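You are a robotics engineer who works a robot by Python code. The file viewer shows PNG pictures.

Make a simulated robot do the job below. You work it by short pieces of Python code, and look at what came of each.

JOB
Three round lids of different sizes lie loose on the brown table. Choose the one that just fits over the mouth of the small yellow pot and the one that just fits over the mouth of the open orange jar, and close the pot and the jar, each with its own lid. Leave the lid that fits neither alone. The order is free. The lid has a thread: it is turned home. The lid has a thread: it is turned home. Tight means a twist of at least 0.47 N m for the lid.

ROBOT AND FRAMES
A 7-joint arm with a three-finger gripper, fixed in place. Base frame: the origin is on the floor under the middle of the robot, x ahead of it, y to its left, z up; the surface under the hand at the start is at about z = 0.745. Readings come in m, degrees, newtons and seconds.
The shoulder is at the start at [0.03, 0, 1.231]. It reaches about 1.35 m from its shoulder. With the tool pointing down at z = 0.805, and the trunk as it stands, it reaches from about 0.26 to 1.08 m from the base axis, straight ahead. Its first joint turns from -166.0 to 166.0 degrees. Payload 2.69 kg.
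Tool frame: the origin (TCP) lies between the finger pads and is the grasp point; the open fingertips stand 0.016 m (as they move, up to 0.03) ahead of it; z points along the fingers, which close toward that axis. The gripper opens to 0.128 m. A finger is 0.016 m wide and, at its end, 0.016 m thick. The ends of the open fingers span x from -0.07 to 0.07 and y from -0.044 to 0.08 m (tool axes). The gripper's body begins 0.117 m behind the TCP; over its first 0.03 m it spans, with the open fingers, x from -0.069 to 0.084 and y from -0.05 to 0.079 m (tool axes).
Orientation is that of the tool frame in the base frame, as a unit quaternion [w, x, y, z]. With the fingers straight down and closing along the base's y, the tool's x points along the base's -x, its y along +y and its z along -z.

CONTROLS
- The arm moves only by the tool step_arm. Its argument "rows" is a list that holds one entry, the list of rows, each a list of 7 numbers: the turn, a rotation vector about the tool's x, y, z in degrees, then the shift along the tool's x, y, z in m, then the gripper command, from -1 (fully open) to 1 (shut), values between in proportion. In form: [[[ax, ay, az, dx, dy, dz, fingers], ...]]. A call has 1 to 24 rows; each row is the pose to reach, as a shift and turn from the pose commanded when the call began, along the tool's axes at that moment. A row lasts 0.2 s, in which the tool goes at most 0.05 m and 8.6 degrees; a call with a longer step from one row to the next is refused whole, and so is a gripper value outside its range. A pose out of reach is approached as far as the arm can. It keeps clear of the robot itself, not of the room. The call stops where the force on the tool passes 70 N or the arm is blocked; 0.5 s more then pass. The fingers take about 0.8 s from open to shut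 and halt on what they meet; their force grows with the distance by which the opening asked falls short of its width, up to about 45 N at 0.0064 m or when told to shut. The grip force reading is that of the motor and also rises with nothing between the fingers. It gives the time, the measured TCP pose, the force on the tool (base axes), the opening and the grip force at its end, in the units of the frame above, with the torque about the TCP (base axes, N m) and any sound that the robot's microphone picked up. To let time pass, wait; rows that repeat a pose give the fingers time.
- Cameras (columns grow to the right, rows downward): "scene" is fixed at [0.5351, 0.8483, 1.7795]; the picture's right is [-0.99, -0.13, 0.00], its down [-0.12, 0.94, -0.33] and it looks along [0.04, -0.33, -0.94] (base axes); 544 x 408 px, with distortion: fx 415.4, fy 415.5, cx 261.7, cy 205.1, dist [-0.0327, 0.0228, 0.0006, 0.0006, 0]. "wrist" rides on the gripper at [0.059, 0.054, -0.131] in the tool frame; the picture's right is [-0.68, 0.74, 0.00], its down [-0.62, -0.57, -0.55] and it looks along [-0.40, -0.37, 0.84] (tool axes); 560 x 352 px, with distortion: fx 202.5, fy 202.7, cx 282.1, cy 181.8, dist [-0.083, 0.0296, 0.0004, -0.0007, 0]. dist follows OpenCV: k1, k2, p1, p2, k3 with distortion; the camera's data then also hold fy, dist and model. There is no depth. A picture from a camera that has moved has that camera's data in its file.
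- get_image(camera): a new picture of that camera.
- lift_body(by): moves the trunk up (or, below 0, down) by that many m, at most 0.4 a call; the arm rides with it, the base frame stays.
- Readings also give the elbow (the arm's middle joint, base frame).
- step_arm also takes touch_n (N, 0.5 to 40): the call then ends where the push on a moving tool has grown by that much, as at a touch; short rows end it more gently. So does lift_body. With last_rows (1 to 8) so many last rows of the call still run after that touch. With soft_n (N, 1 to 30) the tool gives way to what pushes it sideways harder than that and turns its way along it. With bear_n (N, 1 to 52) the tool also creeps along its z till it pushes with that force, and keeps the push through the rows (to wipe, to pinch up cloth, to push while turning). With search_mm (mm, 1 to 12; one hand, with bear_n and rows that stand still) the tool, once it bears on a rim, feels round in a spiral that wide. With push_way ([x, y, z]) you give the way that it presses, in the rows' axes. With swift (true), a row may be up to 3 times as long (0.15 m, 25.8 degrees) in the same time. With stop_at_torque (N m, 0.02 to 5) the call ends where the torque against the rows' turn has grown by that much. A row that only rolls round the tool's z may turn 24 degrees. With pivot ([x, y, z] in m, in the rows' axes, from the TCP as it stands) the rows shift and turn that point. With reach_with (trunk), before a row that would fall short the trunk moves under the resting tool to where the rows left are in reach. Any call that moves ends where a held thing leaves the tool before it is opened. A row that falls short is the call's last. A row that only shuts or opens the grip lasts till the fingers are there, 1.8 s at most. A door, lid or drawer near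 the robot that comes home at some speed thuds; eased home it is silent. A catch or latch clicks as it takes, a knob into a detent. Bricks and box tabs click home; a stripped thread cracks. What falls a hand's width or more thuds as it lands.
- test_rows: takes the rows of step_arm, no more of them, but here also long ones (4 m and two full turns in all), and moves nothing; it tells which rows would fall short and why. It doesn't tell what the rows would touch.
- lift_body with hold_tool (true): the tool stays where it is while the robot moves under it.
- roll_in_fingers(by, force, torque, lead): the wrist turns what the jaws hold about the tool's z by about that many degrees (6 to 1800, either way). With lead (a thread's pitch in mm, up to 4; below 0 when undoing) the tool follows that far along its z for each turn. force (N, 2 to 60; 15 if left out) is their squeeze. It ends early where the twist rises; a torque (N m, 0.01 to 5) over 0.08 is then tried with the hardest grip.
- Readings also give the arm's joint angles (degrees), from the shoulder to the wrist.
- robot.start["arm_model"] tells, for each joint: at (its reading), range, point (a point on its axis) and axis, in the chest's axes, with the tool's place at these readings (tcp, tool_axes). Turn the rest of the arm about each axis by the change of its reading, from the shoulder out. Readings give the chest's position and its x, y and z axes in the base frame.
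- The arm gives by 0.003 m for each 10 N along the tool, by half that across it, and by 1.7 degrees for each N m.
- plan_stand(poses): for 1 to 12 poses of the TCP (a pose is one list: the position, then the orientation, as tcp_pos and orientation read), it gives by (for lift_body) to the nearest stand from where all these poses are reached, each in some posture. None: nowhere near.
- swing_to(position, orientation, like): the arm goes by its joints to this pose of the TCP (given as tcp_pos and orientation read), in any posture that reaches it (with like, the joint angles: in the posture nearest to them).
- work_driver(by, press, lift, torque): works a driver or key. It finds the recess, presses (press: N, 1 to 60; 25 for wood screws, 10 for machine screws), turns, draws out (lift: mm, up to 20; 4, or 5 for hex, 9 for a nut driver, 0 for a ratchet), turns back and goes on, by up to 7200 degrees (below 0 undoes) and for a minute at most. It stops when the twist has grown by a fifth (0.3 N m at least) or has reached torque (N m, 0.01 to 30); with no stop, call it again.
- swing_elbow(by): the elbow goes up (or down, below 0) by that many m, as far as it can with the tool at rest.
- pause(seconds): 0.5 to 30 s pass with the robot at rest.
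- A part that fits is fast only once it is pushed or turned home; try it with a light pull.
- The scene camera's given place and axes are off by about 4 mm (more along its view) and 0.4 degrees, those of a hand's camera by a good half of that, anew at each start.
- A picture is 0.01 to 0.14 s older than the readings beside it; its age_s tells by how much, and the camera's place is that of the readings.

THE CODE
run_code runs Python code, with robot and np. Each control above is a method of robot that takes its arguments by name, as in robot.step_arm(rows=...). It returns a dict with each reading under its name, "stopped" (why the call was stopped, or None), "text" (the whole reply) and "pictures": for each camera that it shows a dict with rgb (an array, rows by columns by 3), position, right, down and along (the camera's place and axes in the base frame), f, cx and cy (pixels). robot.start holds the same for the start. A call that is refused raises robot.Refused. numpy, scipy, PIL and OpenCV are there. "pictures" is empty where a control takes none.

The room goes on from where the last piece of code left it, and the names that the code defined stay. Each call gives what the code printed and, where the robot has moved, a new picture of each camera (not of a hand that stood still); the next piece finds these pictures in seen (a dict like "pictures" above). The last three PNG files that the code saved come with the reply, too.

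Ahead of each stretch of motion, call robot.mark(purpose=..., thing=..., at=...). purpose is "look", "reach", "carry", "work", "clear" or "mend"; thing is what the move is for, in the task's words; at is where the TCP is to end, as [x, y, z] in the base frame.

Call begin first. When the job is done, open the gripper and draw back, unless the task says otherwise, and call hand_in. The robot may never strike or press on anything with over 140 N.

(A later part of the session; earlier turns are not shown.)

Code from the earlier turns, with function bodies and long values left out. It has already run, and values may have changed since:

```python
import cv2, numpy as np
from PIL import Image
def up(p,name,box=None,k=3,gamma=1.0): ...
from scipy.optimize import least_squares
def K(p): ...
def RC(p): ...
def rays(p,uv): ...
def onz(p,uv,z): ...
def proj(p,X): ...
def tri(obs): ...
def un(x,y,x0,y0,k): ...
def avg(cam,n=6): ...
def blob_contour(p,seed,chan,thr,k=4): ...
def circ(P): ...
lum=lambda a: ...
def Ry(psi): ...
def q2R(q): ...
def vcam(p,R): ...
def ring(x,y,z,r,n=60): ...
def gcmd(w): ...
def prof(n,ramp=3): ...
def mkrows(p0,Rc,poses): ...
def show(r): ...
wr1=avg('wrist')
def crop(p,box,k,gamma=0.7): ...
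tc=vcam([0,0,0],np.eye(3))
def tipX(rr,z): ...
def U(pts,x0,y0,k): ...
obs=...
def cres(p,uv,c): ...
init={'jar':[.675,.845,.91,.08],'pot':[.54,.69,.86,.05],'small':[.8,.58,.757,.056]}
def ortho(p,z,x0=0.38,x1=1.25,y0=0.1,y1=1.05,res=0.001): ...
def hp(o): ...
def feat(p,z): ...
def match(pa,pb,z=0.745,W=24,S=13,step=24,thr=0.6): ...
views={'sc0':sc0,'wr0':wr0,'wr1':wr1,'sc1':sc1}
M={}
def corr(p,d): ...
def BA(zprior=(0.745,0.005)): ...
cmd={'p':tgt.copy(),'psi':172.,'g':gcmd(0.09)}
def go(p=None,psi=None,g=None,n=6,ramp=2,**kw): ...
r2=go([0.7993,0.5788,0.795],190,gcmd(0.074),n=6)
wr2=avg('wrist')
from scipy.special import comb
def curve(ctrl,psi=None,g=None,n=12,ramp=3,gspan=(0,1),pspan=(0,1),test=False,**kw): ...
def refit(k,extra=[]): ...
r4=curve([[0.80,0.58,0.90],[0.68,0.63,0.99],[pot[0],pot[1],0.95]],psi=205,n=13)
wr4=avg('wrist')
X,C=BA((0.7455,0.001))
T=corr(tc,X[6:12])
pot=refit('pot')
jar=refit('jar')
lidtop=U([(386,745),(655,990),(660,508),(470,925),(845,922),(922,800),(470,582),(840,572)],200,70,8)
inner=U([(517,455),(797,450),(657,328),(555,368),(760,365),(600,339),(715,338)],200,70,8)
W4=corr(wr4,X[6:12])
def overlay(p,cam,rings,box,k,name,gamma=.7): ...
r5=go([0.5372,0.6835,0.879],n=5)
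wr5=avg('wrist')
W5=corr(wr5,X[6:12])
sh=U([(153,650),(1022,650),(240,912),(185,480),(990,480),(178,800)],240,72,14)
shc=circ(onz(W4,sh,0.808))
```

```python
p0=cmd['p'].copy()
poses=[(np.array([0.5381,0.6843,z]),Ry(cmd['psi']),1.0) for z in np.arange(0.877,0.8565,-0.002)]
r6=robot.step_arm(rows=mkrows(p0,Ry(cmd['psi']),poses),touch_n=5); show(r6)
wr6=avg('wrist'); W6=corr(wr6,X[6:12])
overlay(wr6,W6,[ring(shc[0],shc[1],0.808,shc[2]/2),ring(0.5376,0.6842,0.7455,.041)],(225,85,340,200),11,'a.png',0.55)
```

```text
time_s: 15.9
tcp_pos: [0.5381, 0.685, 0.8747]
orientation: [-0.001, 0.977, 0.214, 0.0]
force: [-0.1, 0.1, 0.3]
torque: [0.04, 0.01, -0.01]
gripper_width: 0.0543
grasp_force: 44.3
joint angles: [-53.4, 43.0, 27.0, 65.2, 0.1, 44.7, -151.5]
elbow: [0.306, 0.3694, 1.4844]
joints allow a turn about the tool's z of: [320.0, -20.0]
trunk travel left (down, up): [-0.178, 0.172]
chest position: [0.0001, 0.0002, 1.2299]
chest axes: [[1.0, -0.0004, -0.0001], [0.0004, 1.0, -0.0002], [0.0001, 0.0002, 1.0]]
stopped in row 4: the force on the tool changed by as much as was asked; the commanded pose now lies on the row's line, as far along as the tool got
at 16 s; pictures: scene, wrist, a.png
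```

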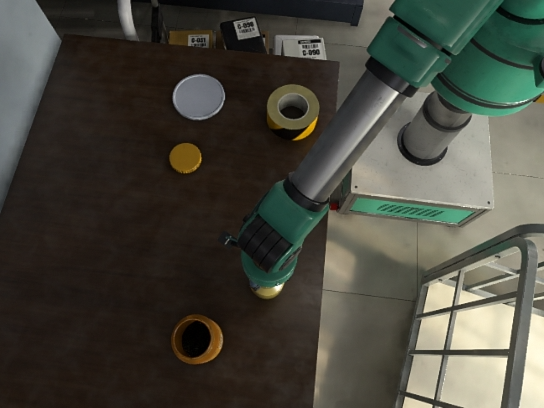

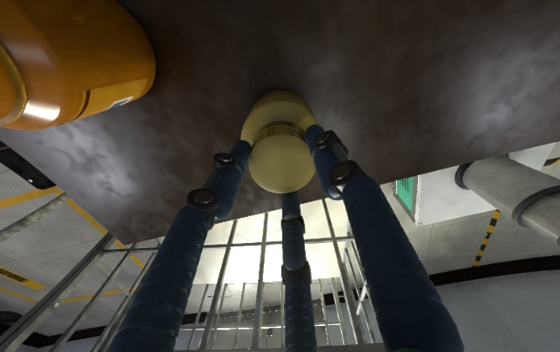

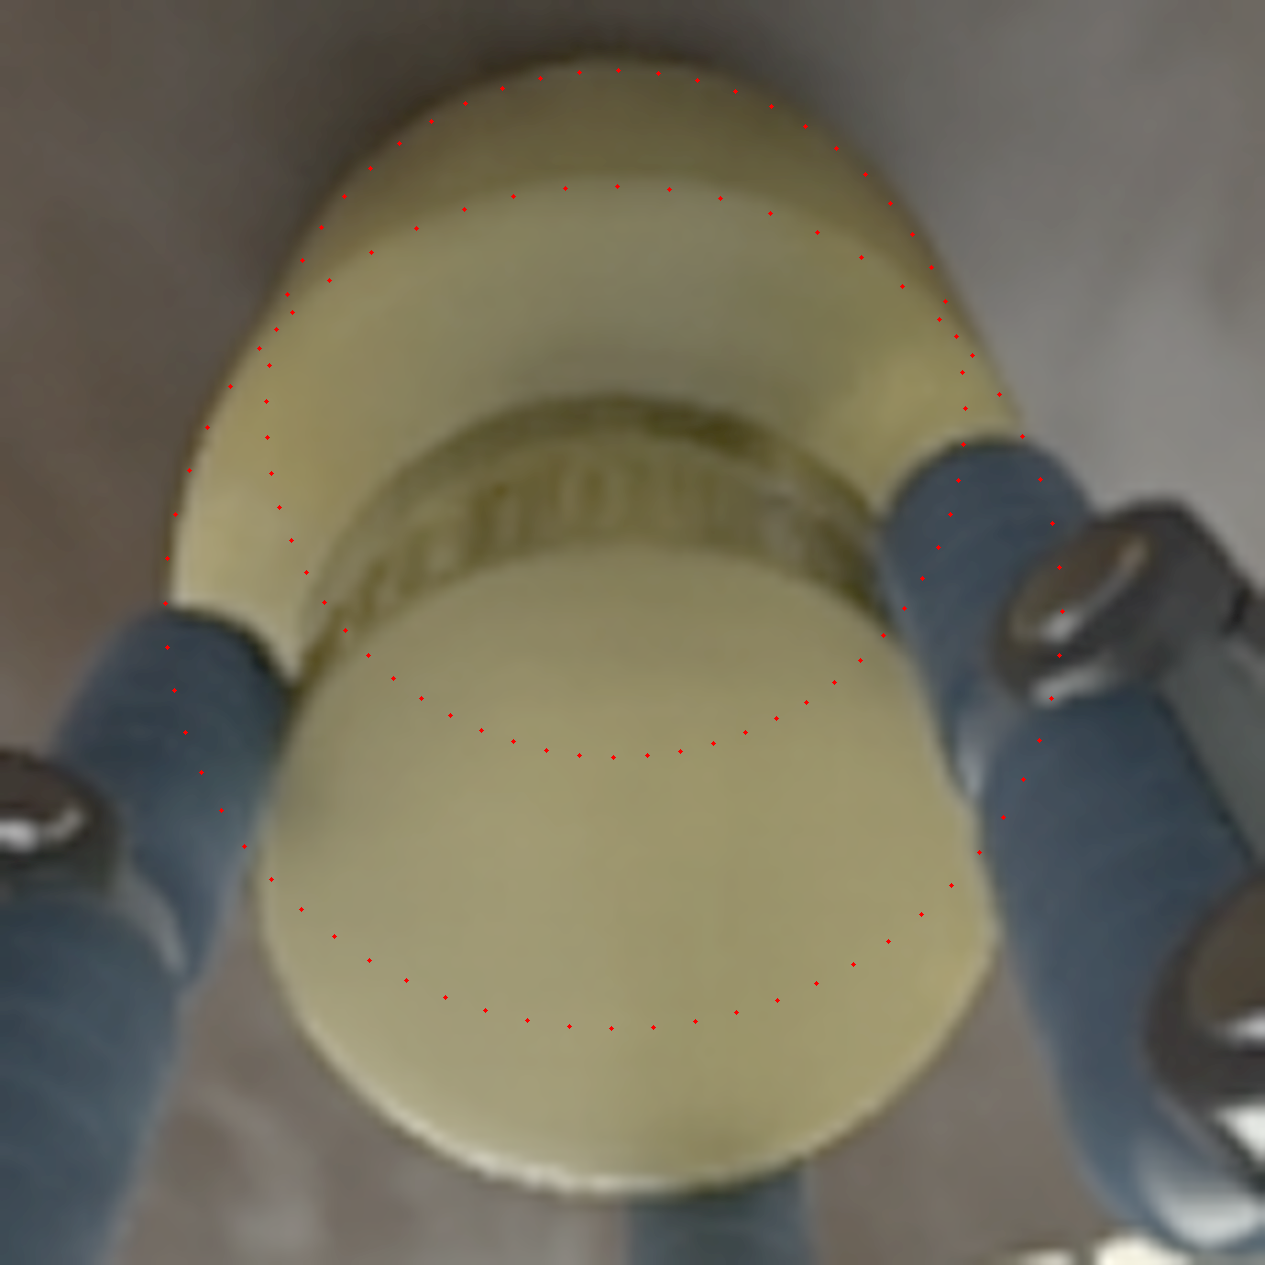

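```python
views['wr5']=wr5; views['wr6']=wr6
for a,b in [('wr5','sc0'),('wr5','wr4'),('wr6','wr4'),('wr6','wr5'),('wr6','sc0')]:
    m=match(views[a],views[b],thr=0.7)
    if len(m)>4: M[a,b]=m; print(a,b,len(m),np.median(m[:,4:],0),m[:,4:].std(0))
X,C=BA((0.7455,0.001)); T=corr(tc,X[6:12])
def intool(view,P):
    c=C[view]; return T['position']+RC(T).T@(RC(c)@(np.array(P)-c['position']))
for z in (0.842,0.843,0.844):
    c=circ(onz(C['wr4'],inner,z)); print(z,c,intool('wr6',[c[0],c[1],z]))
for z in (0.805,0.808,0.811):
    c=circ(onz(C['wr4'],sh,z)); print(z,c,intool('wr6',[c[0],c[1],z]))
bead4=U([(283,700),(590,420),(893,700),(370,510),(810,512),(470,443),(710,445)],240,72,14)
bead5=U([(283,640),(600,370),(400,445),(800,448),(320,535),(865,520),(500,388),(700,388)],225,85,11)
bead6=U([(298,640),(610,393),(400,475),(800,455),(330,560),(875,520),(500,415),(700,406)],225,85,11)
bead1=U([(1200,520),(1340,412),(1462,480),(1250,440),(1420,428)],205,205,9)
f=least_squares(lambda c:np.concatenate([cres(C[v],u,c) for v,u in [('wr4',bead4),('wr5',bead5),('wr6',bead6),('wr1',bead1)]]),[.538,.684,.825,.055],diff_step=1e-4); print(f.x,f.fun.round(1),intool('wr6',f.x[:3]))
lt=U([(258,870),(625,1197),(625,540),(370,1105),(885,1105),(997,940),(370,640),(880,622)],225,85,11)
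lb=U([(620,460),(450,500),(350,580),(790,498)],225,85,11)
for D in (0.0545,0.055,0.0555,0.056):
    f=least_squares(lambda c:cres(T,lt,[c[0]-1,c[1]-1,c[2]-1,D]),[1,1,1.015],diff_step=1e-4)
    g=least_squares(lambda c:cres(T,lb,[f.x[0]-1,f.x[1]-1,c[0]-1,D]),[1.03],diff_step=1e-4);print('lid',D,f.x-1,f.fun.round(1),g.x-1)
```

```text
code8:10: RuntimeWarning: overflow encountered in cast
  return cv2.remap(p['rgbf'].astype(np.float32),u.reshape(X.shape).astype(np.float32),v.reshape(X.shape).astype(np.float32),cv2.INTER_CUBIC)
wr5 sc0 34 [0.9045 6.5885 5.7436] [0.0582 1.4462 0.7511]
wr5 wr4 40 [ 0.9364 -0.0253  1.2656] [0.0641 0.2533 0.2107]
wr6 wr4 36 [ 0.9367 -1.4205  1.2577] [0.0676 0.2858 0.3659]
wr6 wr5 44 [ 0.9649 -1.4398  0.0202] [0.0135 0.1285 0.2462]
wr6 sc0 31 [0.9019 5.2291 5.7339] [0.055  1.4092 0.5845]
scene [-0.3563 -0.2722 -0.0671  2.0431  1.161   1.9368] [0.062  0.0834 0.1091 1.4505 1.1607 2.4078]
wrist [ 0.0729 -0.4151  0.2661  0.5092  0.1258  1.4185] [0.0613 0.0827 0.0949 0.2636 0.7463 0.9492]
table 745.6147051398898 0.9622186851773724
tips [0.1281, 0.0899, 0.0747] [ 8.8753 19.1817 21.0401 -0.2824] rms 0.663938022908517 0.22159403195340233
[[ 0.0357  0.0731 -0.0596 -0.5981  0.1662  0.1005]
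 [-0.0192 -0.065   0.049   0.611  -0.7579  0.2762]
 [ 0.048  -0.0044  0.097  -1.1209  0.8005 -0.0057]
 [-0.0718 -0.0096 -0.0298  0.0367 -0.5203 -0.1097]
 [-0.0455  0.0515  0.0172 -0.486  -0.1223 -0.3081]
 [ 0.0585  0.0658  0.0354 -0.04    0.6565  0.089 ]]
0.842 [0.5382 0.6837 0.0423 0.0002] [ 0.0005 -0.0011  0.0321]
0.843 [0.5385 0.6836 0.0421 0.0002] [ 0.0007 -0.0009  0.0311]
0.844 [0.5388 0.6835 0.0419 0.0002] [ 0.001  -0.0006  0.0301]
0.805 [0.5371 0.6843 0.0846 0.0001] [-0.0002 -0.0021  0.0691]
0.808 [0.538  0.684  0.0837 0.0001] [ 0.0004 -0.0015  0.0661]
0.811 [0.5388 0.6838 0.0828 0.0001] [ 0.0011 -0.0009  0.0631]
[0.5383 0.6839 0.8269 0.0548] [ 0.2  0.4  0.1  0.3  0.4  0.4  0.3 -0.   0.2 -0.8 -0.3 -0.6 -0.2 -0.3  0.1  0.5  0.3 -0.  -0.4  0.1 -0.1  0.1  0.  -0.2  0.3  0.2  0.3 -0.4] [ 0.0006 -0.0012  0.0472]
lid 0.0545 [ 0.0001 -0.0001  0.0136] [ 0.1  0.   0.1  0.2 -0.3  0.1 -0.3  0.1] [0.0312]
lid 0.055 [-0.0005 -0.0006  0.0149] [ 0.1  0.   0.1  0.2 -0.3  0.1 -0.3  0.1] [0.0326]
lid 0.0555 [-0.001  -0.0011  0.0162] [ 0.1  0.   0.1  0.2 -0.3  0.1 -0.3  0.1] [0.0341]
lid 0.056 [-0.0015 -0.0015  0.0175] [ 0.1  0.   0.1  0.2 -0.3  0.1 -0.3  0.1] [0.0356]
at 16 s; pictures: none, as the robot has not moved
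```

```python
def truetcp(view):
    c=C[view]; R=RC(c).T@RC(T); return c['position']-R@T['position'],R
for v,rr,cm in [('wr2',r2,(0.7993,0.5788,0.795)),('wr4',r4,(0.5386,0.6857,.95)),('wr5',r5,(0.5372,0.6835,.879)),('wr6',r6,(0.5381,0.6843,.8747))]:
    p,R=truetcp(v); print(v,'seen',p,'lid',p+R@[0,0,.0315],'z',R[:,2],'read',rr['tcp_pos'],'cmd',cm, 'neck in tool',intool(v,[.5383,.6838,.8425]))
```

```text
wr2 seen [0.7987 0.5763 0.7946] lid [0.7986 0.5763 0.7631] z [-0.0035 -0.0009 -1.    ] read [0.7993, 0.5779, 0.7951] cmd (0.7993, 0.5788, 0.795) neck in tool [-0.2381 -0.1508 -0.0471]
wr4 seen [0.5383 0.6837 0.9497] lid [0.5383 0.6836 0.9182] z [-0.0011 -0.0036 -1.    ] read [0.5393, 0.6871, 0.9497] cmd (0.5386, 0.6857, 0.95) neck in tool [ 0.0003 -0.0004  0.1072]
wr5 seen [0.5369 0.6809 0.8785] lid [0.5369 0.6808 0.847 ] z [ 0.0008 -0.001  -1.    ] read [0.5362, 0.6829, 0.878] cmd (0.5372, 0.6835, 0.879) neck in tool [ 0.0025 -0.0021  0.036 ]
wr6 seen [0.5382 0.6825 0.8741] lid [0.5382 0.6825 0.8426] z [-0.0009 -0.0009 -1.    ] read [0.5381, 0.685, 0.8747] cmd (0.5381, 0.6843, 0.8747) neck in tool [ 0.0006 -0.0012  0.0316]
at 16 s; pictures: none, as the robot has not moved
```

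```python
rows=[[0,0,0,0.0007,-0.0011,0,1]]+[[0,0,0,0.0007,-0.0011,float(d),1] for d in np.arange(0.001,0.0175,0.002)]
r7=robot.step_arm(rows=[rows],touch_n=7); show(r7)
wr7=avg('wrist'); W7=corr(wr7,X[6:12])
overlay(wr7,W7,[ring(shc[0],shc[1],0.808,shc[2]/2),ring(0.5376,0.6842,0.7455,.041)],(225,85,340,200),11,'a.png',0.55)
```

```text
time_s: 18.1
tcp_pos: [0.5392, 0.6845, 0.8652]
orientation: [0.001, 0.977, 0.214, -0.002]
force: [-1.1, 0.2, 1.2]
torque: [-0.04, 0.05, 0.01]
gripper_width: 0.0543
grasp_force: 44.1
joint angles: [-53.4, 43.7, 27.1, 64.7, 0.1, 44.6, -151.5]
elbow: [0.3098, 0.3732, 1.4802]
joints allow a turn about the tool's z of: [320.0, -20.0]
trunk travel left (down, up): [-0.178, 0.172]
chest position: [0.0001, 0.0002, 1.2299]
chest axes: [[1.0, -0.0004, -0.0001], [0.0004, 1.0, -0.0002], [0.0001, 0.0002, 1.0]]
stopped in row 9: the force on the tool changed by as much as was asked; the commanded pose now lies on the row's line, as far along as the tool got
at 18 s; pictures: scene, wrist, a.png
```

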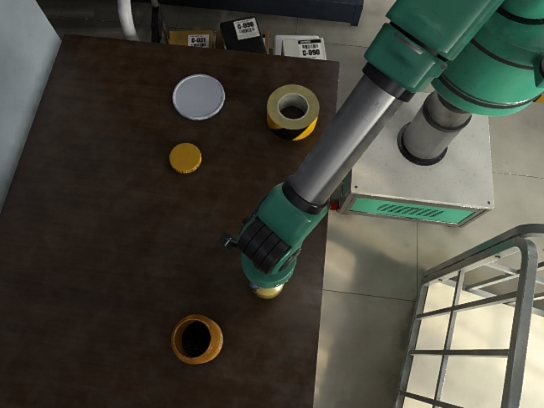

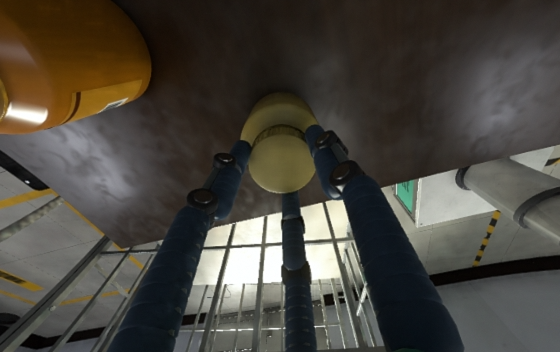

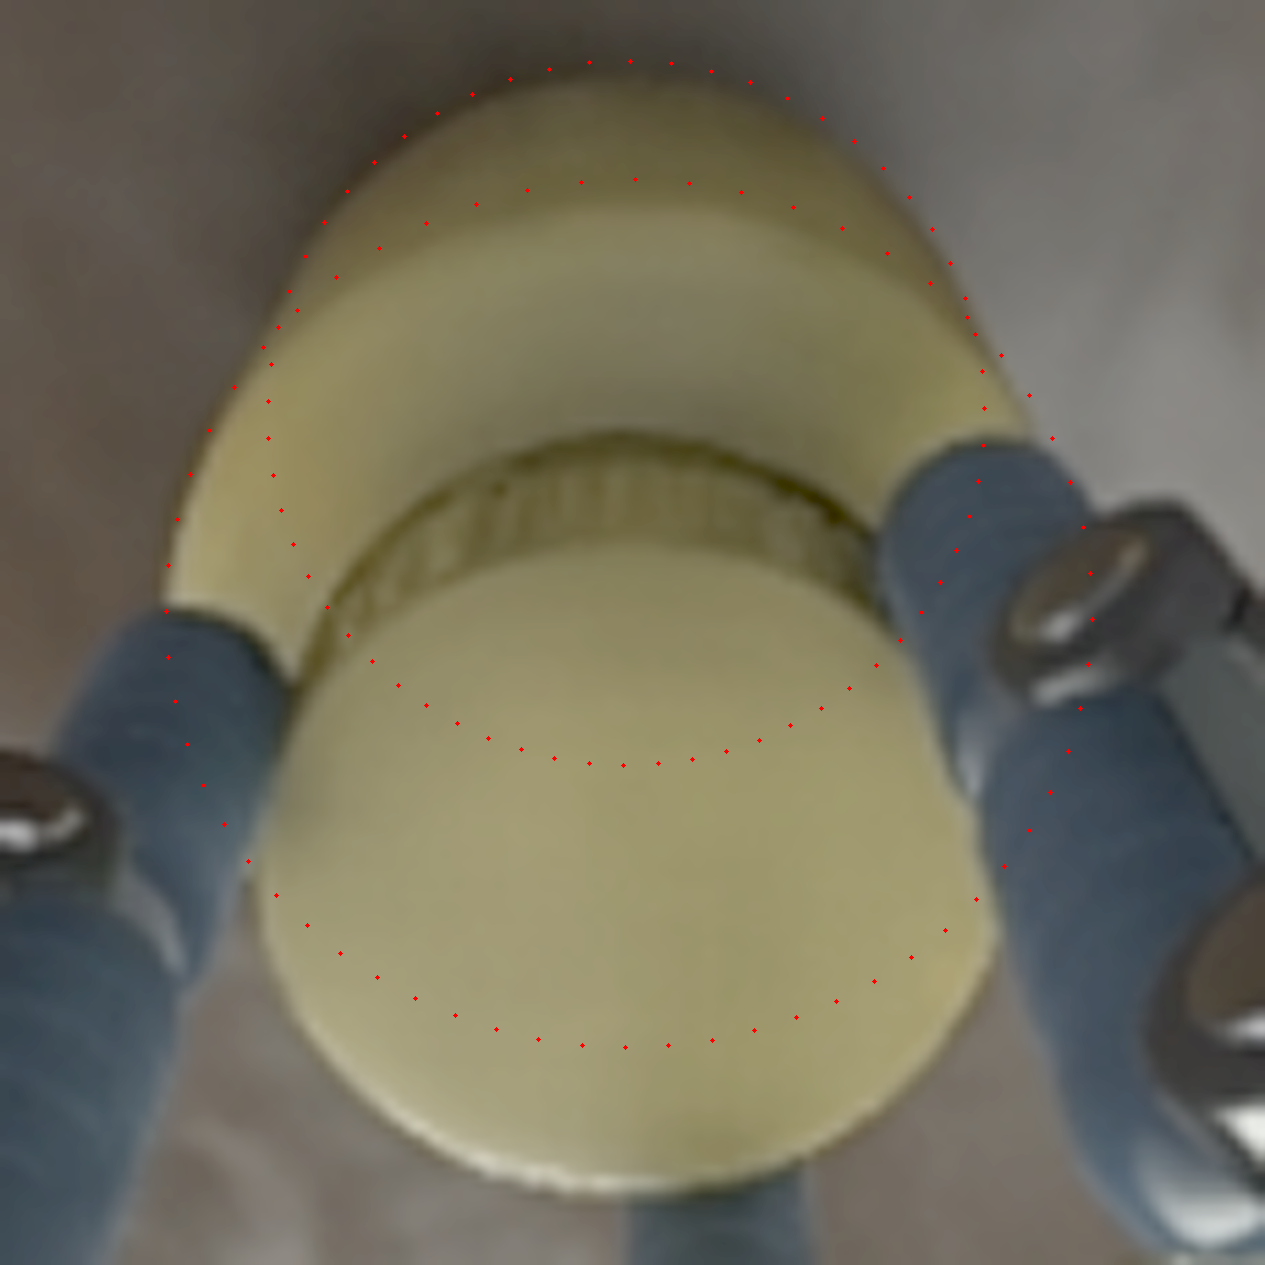

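```python
robot.mark(purpose='work',thing='screw the small lid onto the yellow pot',at=[0.5385,0.685,0.861])
rows=[[0,0,float(a),0,0,0,1] for a in 190*prof(13,2)]
r8=robot.step_arm(rows=[rows],bear_n=15,stop_at_torque=0.3); show(r8)
wr8=avg('wrist'); up(wr8,'a.png',(225,85,340,200),11,0.6)
```

```text
time_s: 21.4
tcp_pos: [0.538, 0.6865, 0.8637]
orientation: [0.002, -0.133, 0.991, 0.0]
force: [-2.3, -1.8, 15.5]
torque: [-0.11, 0.05, 0.02]
gripper_width: 0.0543
grasp_force: 44.3
joint angles: [-53.5, 43.9, 27.2, 64.6, -0.1, 44.2, 38.4]
elbow: [0.3067, 0.3732, 1.474]
joints allow a turn about the tool's z of: [130.0, -210.0]
trunk travel left (down, up): [-0.178, 0.172]
chest position: [-0.0003, -0.0004, 1.23]
chest axes: [[1.0, -0.0004, 0.0003], [0.0004, 1.0, 0.0004], [-0.0003, -0.0004, 1.0]]
at 21 s; pictures: scene, wrist, a.png
```

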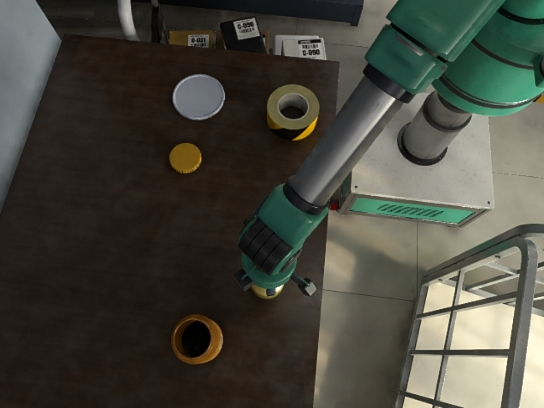

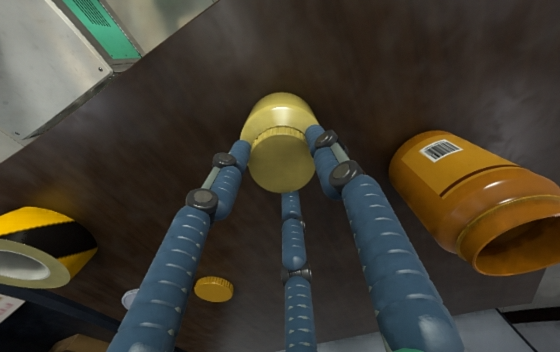

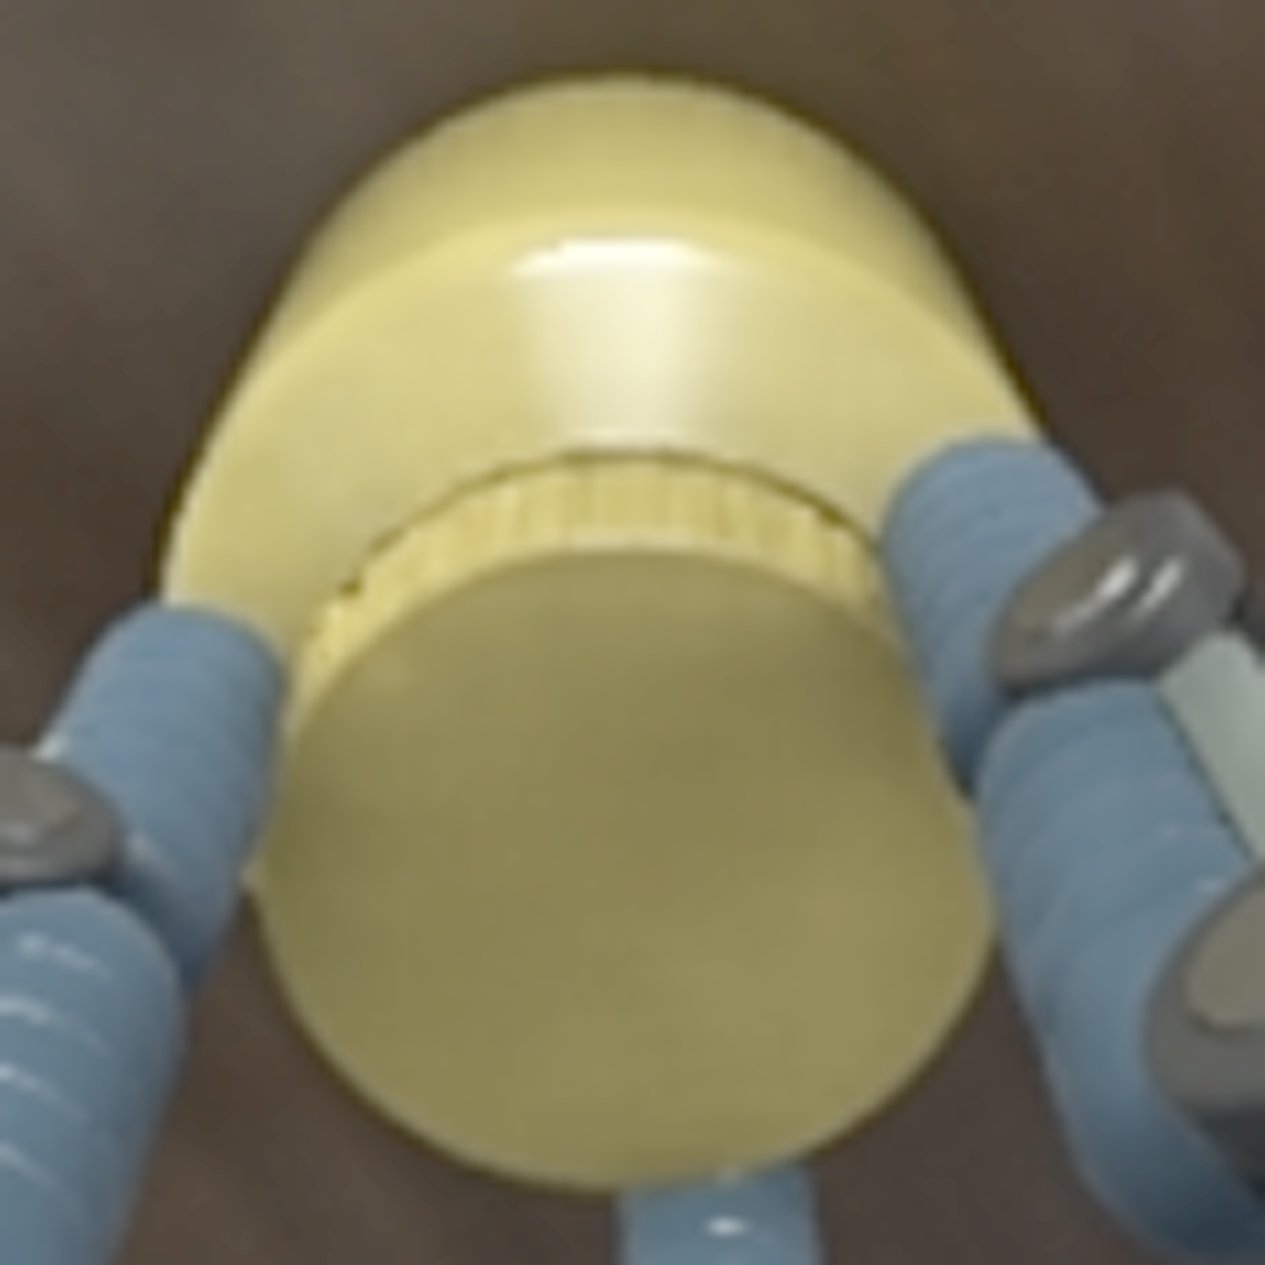

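```python
rows=[[0,0,float(a),0,0,0,1] for a in 127*prof(16,1.5)]
r9=robot.step_arm(rows=[rows],bear_n=28,stop_at_torque=0.25); show(r9)
wr9=avg('wrist'); up(wr9,'a.png',(225,85,340,200),11,0.6)
```

```text
time_s: 23.9
tcp_pos: [0.5393, 0.6883, 0.8633]
orientation: [0.001, 0.459, 0.889, -0.001]
force: [0.3, -0.2, 4.1]
torque: [-0.01, 0.02, -0.01]
gripper_width: 0.0543
grasp_force: 43.8
joint angles: [-53.5, 44.1, 27.1, 64.2, -0.2, 44.7, 108.2]
elbow: [0.3092, 0.3754, 1.4753]
joints allow a turn about the tool's z of: [60.0, -280.0]
trunk travel left (down, up): [-0.178, 0.172]
chest position: [0.0002, 0.0003, 1.2298]
chest axes: [[1.0, -0.0004, -0.0001], [0.0004, 1.0, -0.0002], [0.0001, 0.0002, 1.0]]
stopped in row 10: the torque grew by the amount asked; the commanded pose is now the measured one
at 24 s; pictures: scene, wrist, a.png
```

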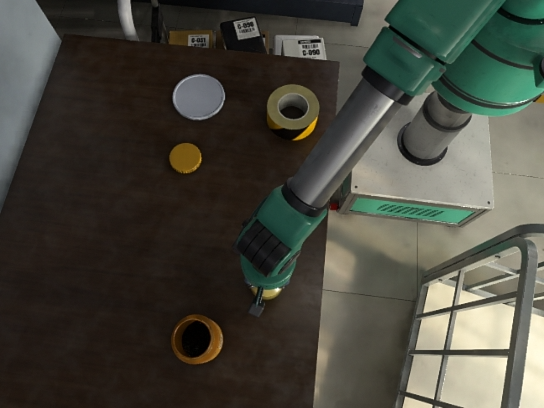

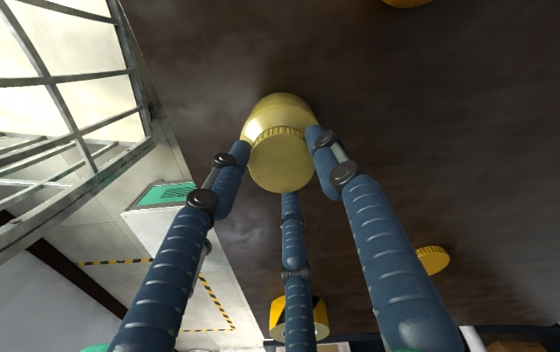

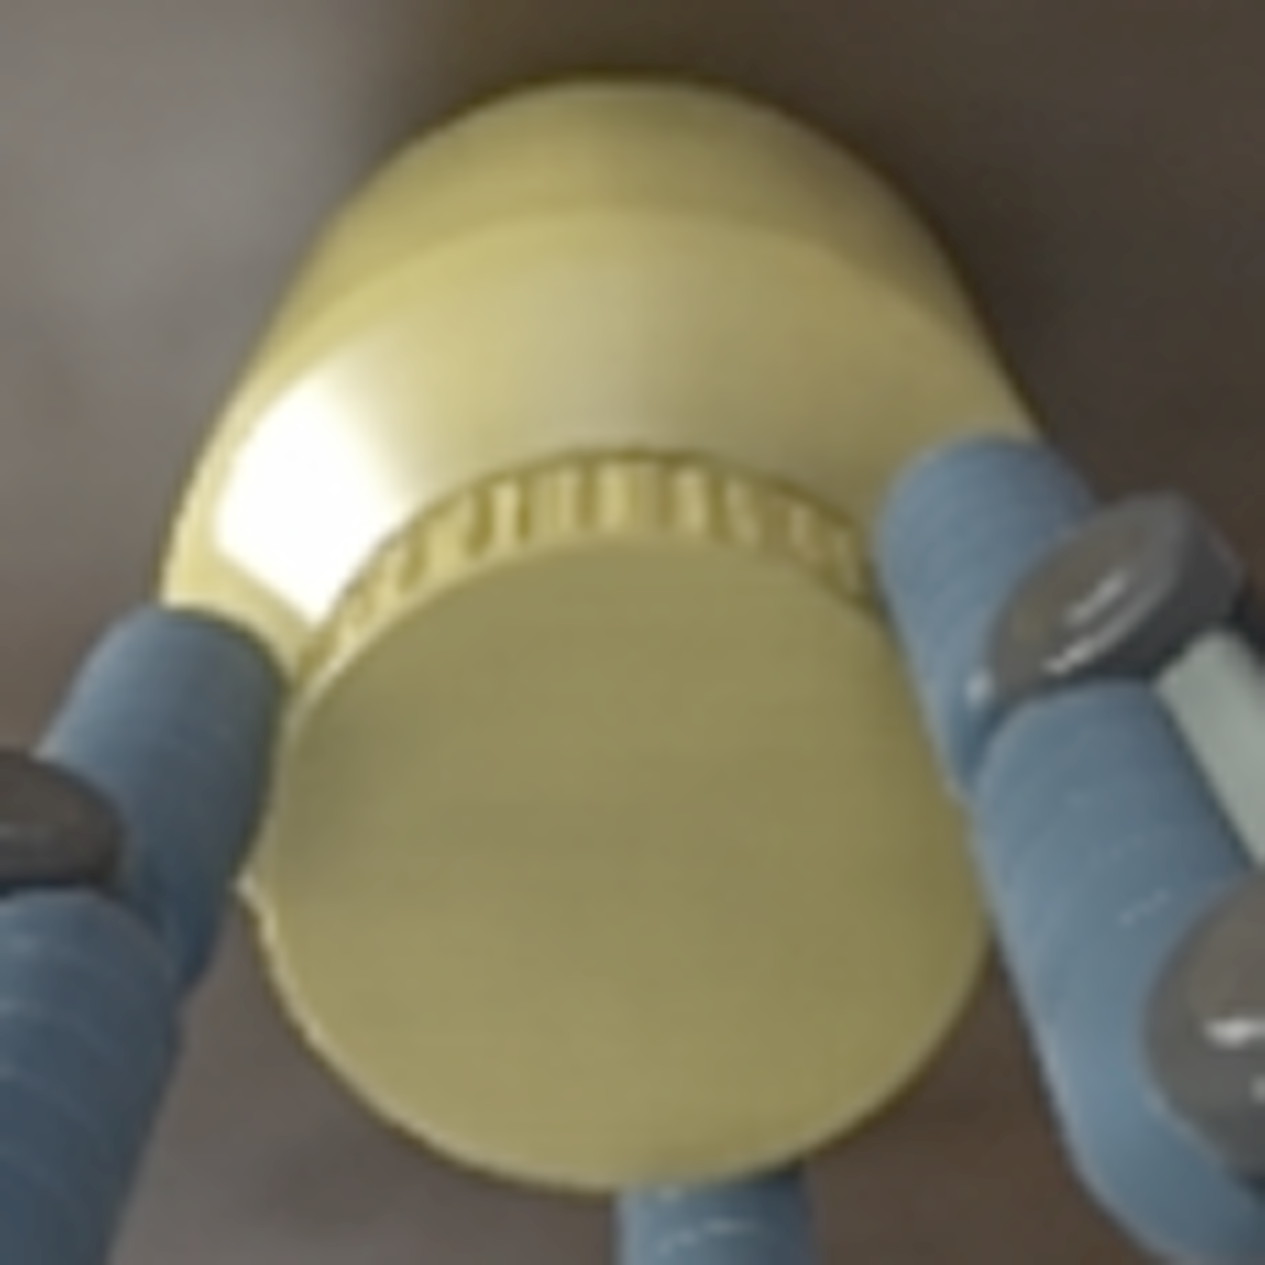

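```python
angs=[0.1,0.3,0.6,1.2]+list(np.arange(3,32,2.0))
rows=[[0,0,float(a),0,0,0,1] for a in angs]
r10=robot.step_arm(rows=[rows],bear_n=36,stop_at_torque=0.62); show(r10)
wr10=avg('wrist'); up(wr10,'a.png',(225,85,340,200),11,0.6)
```

```text
time_s: 30.8
tcp_pos: [0.5408, 0.6905, 0.8634]
orientation: [0.001, 0.674, 0.738, 0.0]
force: [1.0, -2.8, 34.1]
torque: [-0.28, 0.22, 0.5]
gripper_width: 0.0543
grasp_force: 44.7
joint angles: [-53.5, 44.8, 26.8, 63.4, -0.3, 45.0, 138.5]
elbow: [0.3114, 0.3765, 1.4686]
joints allow a turn about the tool's z of: [30.0, -310.0]
trunk travel left (down, up): [-0.178, 0.172]
chest position: [-0.0017, -0.0014, 1.2316]
chest axes: [[1.0, -0.0004, 0.0008], [0.0004, 1.0, 0.0012], [-0.0008, -0.0012, 1.0]]
at 31 s; pictures: scene, wrist, a.png
```

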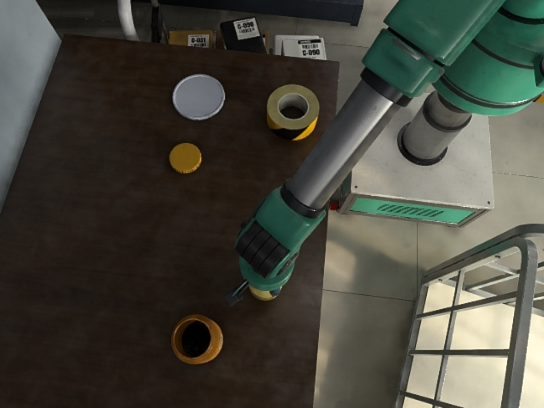

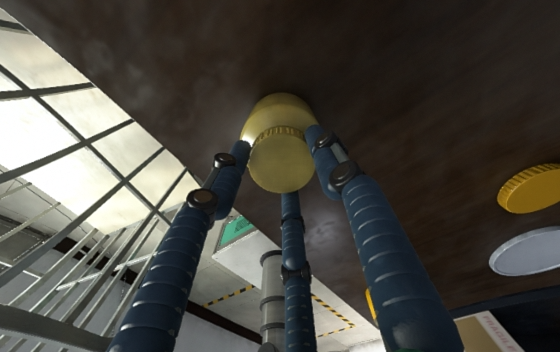

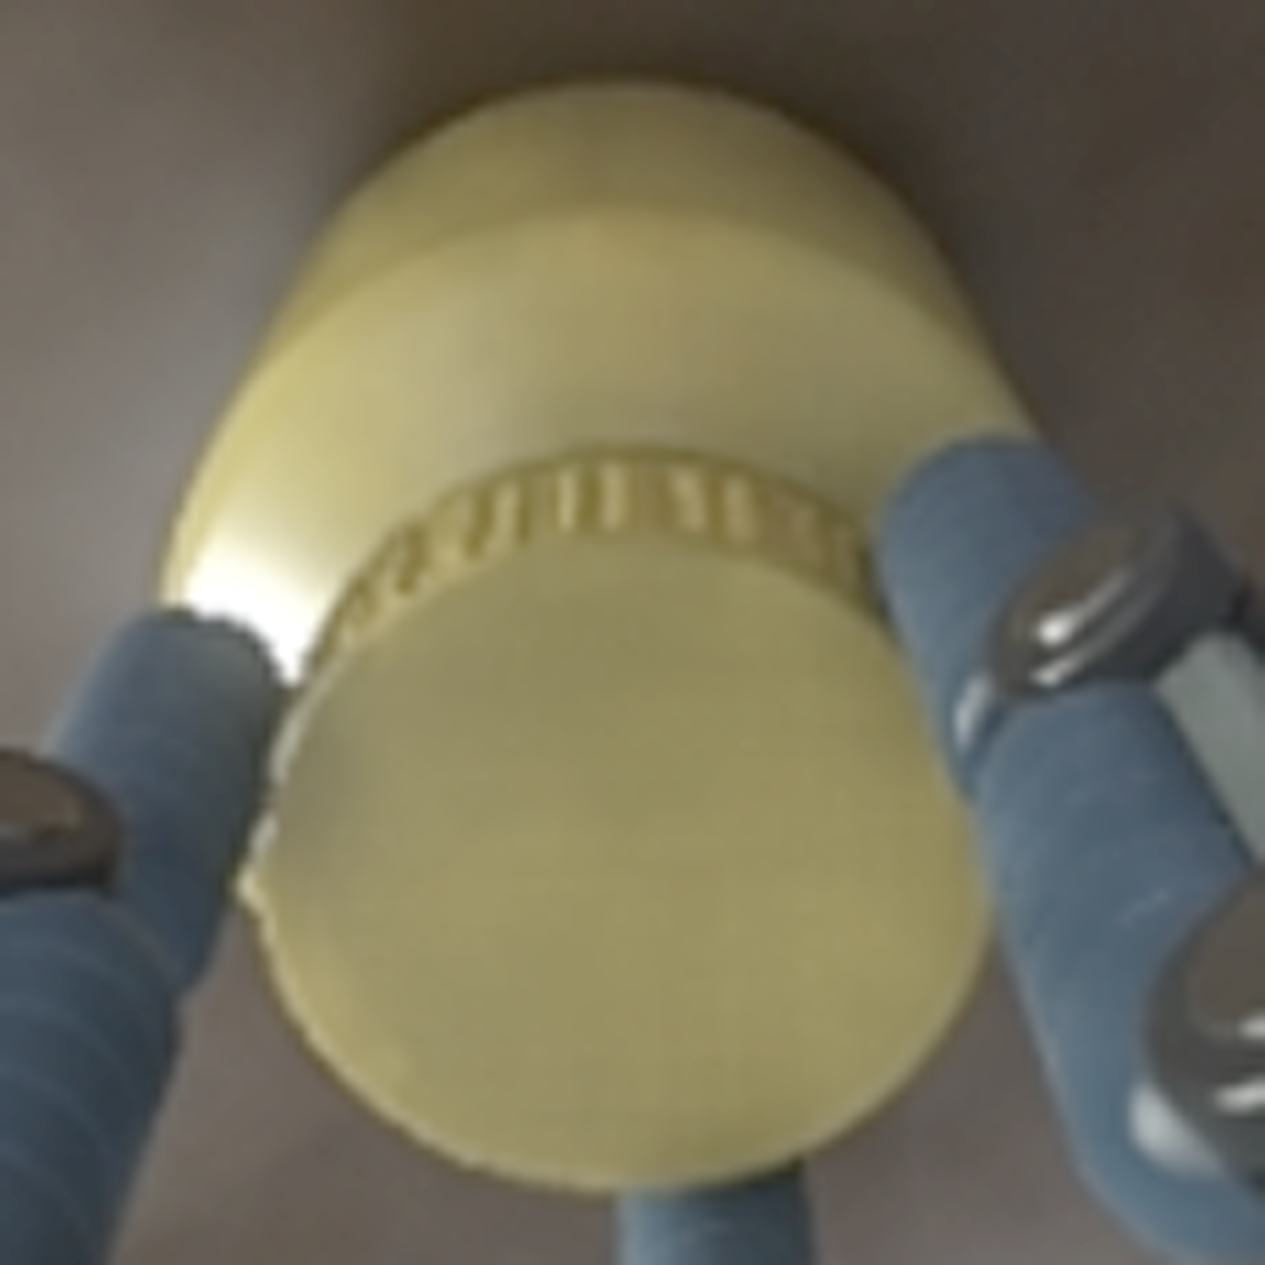

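```python
angs=[0.1,0.3,0.8,2,4,6,8,9]
rows=[[0,0,float(a),0,0,0,1] for a in angs]
r11=robot.step_arm(rows=[rows],bear_n=48,stop_at_torque=0.28); show(r11)
wr11=avg('wrist'); up(wr11,'a.png',(225,85,340,200),11,0.6)
```

```text
time_s: 32.7
tcp_pos: [0.541, 0.6909, 0.8633]
orientation: [0.0, 0.728, 0.686, 0.001]
force: [-2.8, -4.8, 47.6]
torque: [-0.4, 0.27, 0.66]
gripper_width: 0.0543
grasp_force: 44.3
joint angles: [-53.5, 45.0, 26.8, 63.3, -0.1, 45.1, 146.9]
elbow: [0.312, 0.3756, 1.4697]
joints allow a turn about the tool's z of: [20.0, -320.0]
trunk travel left (down, up): [-0.178, 0.172]
chest position: [-0.0022, -0.0019, 1.2316]
chest axes: [[1.0, -0.0004, 0.0013], [0.0004, 1.0, 0.0016], [-0.0013, -0.0016, 1.0]]
at 33 s; pictures: scene, wrist, a.png
```

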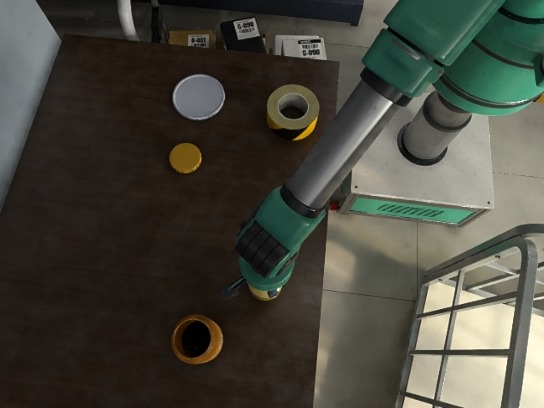

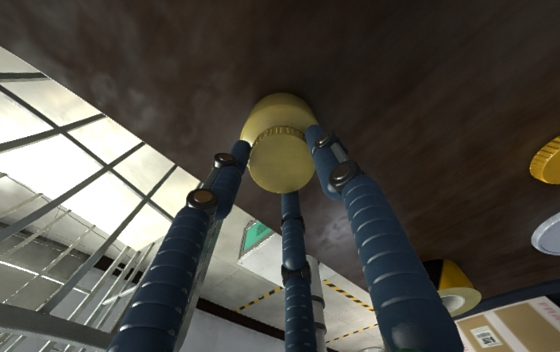

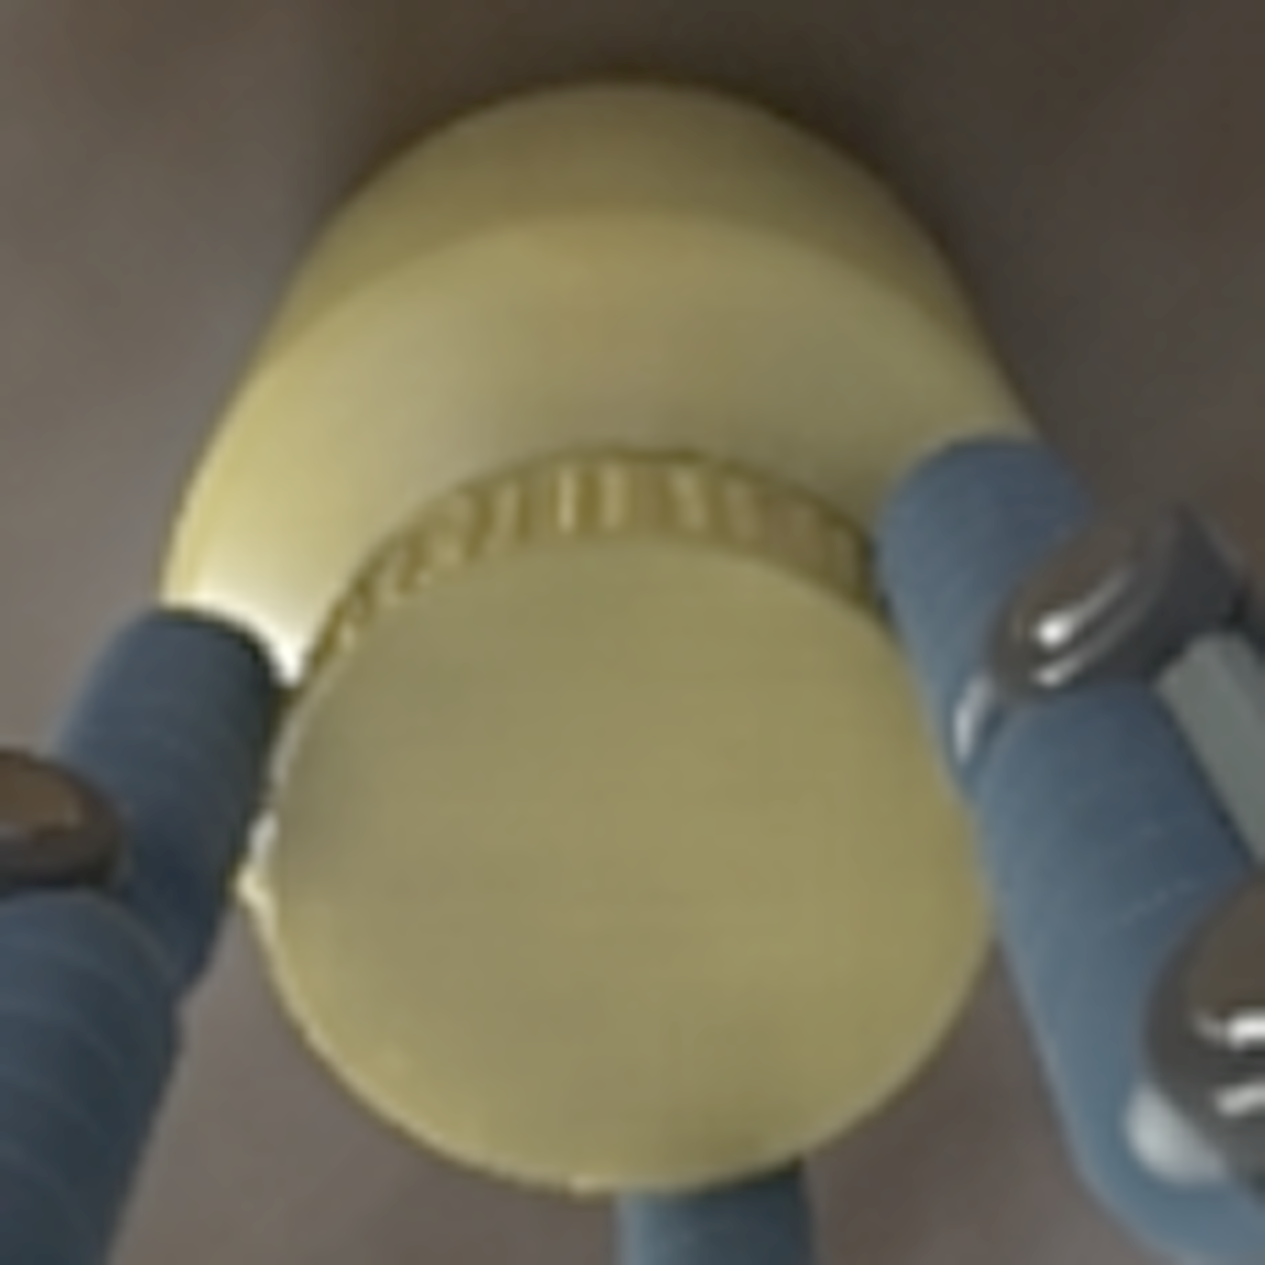

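```python
robot.mark(purpose='clear',thing='small lid on the yellow pot',at=[0.541,0.69,0.93])
r12=robot.step_arm(rows=[[[0,0,-0.5,0,0,-0.007,1],[0,0,-1.0,0,0,-0.0135,1]]]); show(r12)
# middle lid's place from the earlier pictures
mid0=U([(500,300),(300,497),(110,310),(305,122),(440,440),(165,440),(440,170)],275,115,10)
mids=U([(133,540),(245,437),(240,632),(358,535)],150,80,7)
for z in (0.759,0.762,0.765): print(z,circ(onz(C['wr0'],mid0,z)),circ(onz(C['sc0'],mids,z)))
Image.fromarray(np.hstack([crop(wr2,(440,0,560,100),7),crop(wr1,(330,0,450,100),7)])).save('a.png')
```

```text
time_s: 33.4
tcp_pos: [0.5408, 0.6907, 0.8634]
orientation: [0.001, 0.73, 0.684, 0.0]
force: [2.7, -0.5, 21.5]
torque: [-0.16, 0.11, 0.16]
gripper_width: 0.0543
grasp_force: 43.6
joint angles: [-53.5, 44.6, 26.9, 63.7, -0.2, 44.7, 147.3]
elbow: [0.31, 0.3752, 1.4715]
joints allow a turn about the tool's z of: [20.0, -320.0]
trunk travel left (down, up): [-0.178, 0.172]
chest position: [0.0005, -0.0002, 1.2291]
chest axes: [[1.0, -0.0004, 0.0003], [0.0004, 1.0, 0.0005], [-0.0003, -0.0005, 1.0]]
0.759 [0.8006 0.3789 0.0857 0.0007] [0.8001 0.3755 0.0858 0.0009]
0.762 [0.7994 0.3795 0.0851 0.0007] [0.7993 0.3769 0.0855 0.0009]
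0.765 [0.7982 0.3801 0.0845 0.0007] [0.7985 0.3783 0.0853 0.0009]
at 33 s; pictures: scene, wrist, a.png
```

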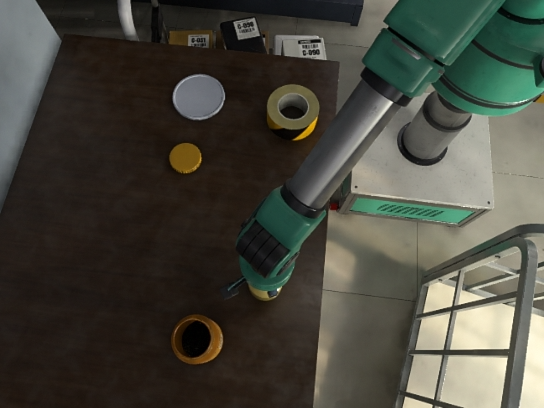

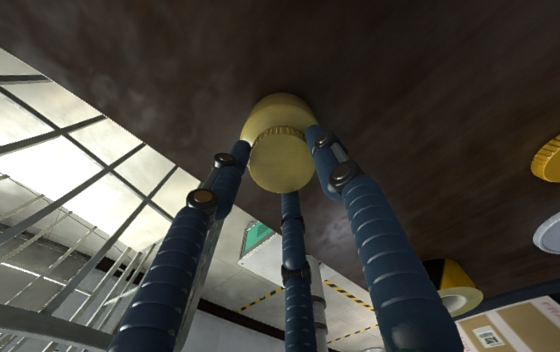

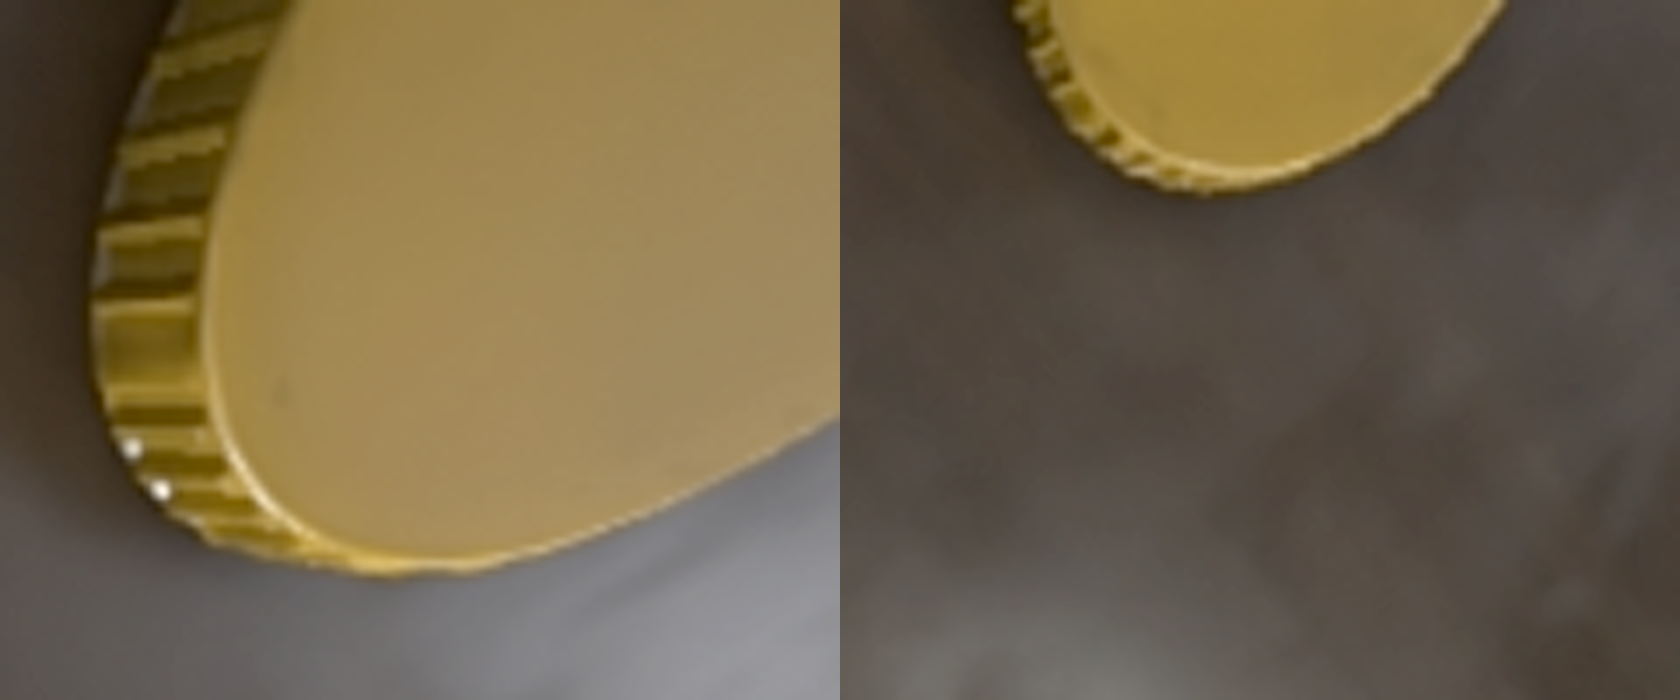

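```python
r13=robot.step_arm(rows=[[[0,0,-0.2,0,0,-0.0055,1]]]); show(r13)
if r13['tcp_pos'][2]<0.865 and r13['force'][2]<13:
    r14=robot.step_arm(rows=[[[0,0,0,0,0,0,gcmd(0.085)]]]); show(r14)
```

```text
time_s: 33.8
tcp_pos: [0.5408, 0.6905, 0.8635]
orientation: [-0.001, 0.73, 0.684, 0.0]
force: [3.3, 1.3, 10.1]
torque: [0.04, -0.17, 0.01]
gripper_width: 0.0543
grasp_force: 44.3
joint angles: [-53.5, 44.4, 27.0, 63.8, -0.1, 44.6, 147.2]
elbow: [0.3089, 0.3761, 1.4726]
joints allow a turn about the tool's z of: [20.0, -320.0]
trunk travel left (down, up): [-0.178, 0.172]
chest position: [0.001, 0.0003, 1.2292]
chest axes: [[1.0, -0.0004, -0.0001], [0.0004, 1.0, 0.0], [0.0001, 0.0, 1.0]]
time_s: 35.2
tcp_pos: [0.5407, 0.6904, 0.8633]
orientation: [0.0, 0.729, 0.685, 0.003]
force: [0.0, -0.6, -0.4]
mean force: [0.17, 0.13, 0.17]
torque: [0.02, 0.01, -0.01]
gripper_width: 0.0849
grasp_force: 0.1
joint angles: [-53.5, 44.4, 27.0, 63.9, -0.1, 44.5, 147.2]
elbow: [0.3089, 0.3761, 1.4726]
joints allow a turn about the tool's z of: [20.0, -320.0]
trunk travel left (down, up): [-0.178, 0.172]
chest position: [0.0003, -0.0001, 1.2316]
chest axes: [[1.0, -0.0004, -0.0001], [0.0004, 1.0, -0.0002], [0.0001, 0.0002, 1.0]]
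at 35 s; pictures: scene, wrist
```

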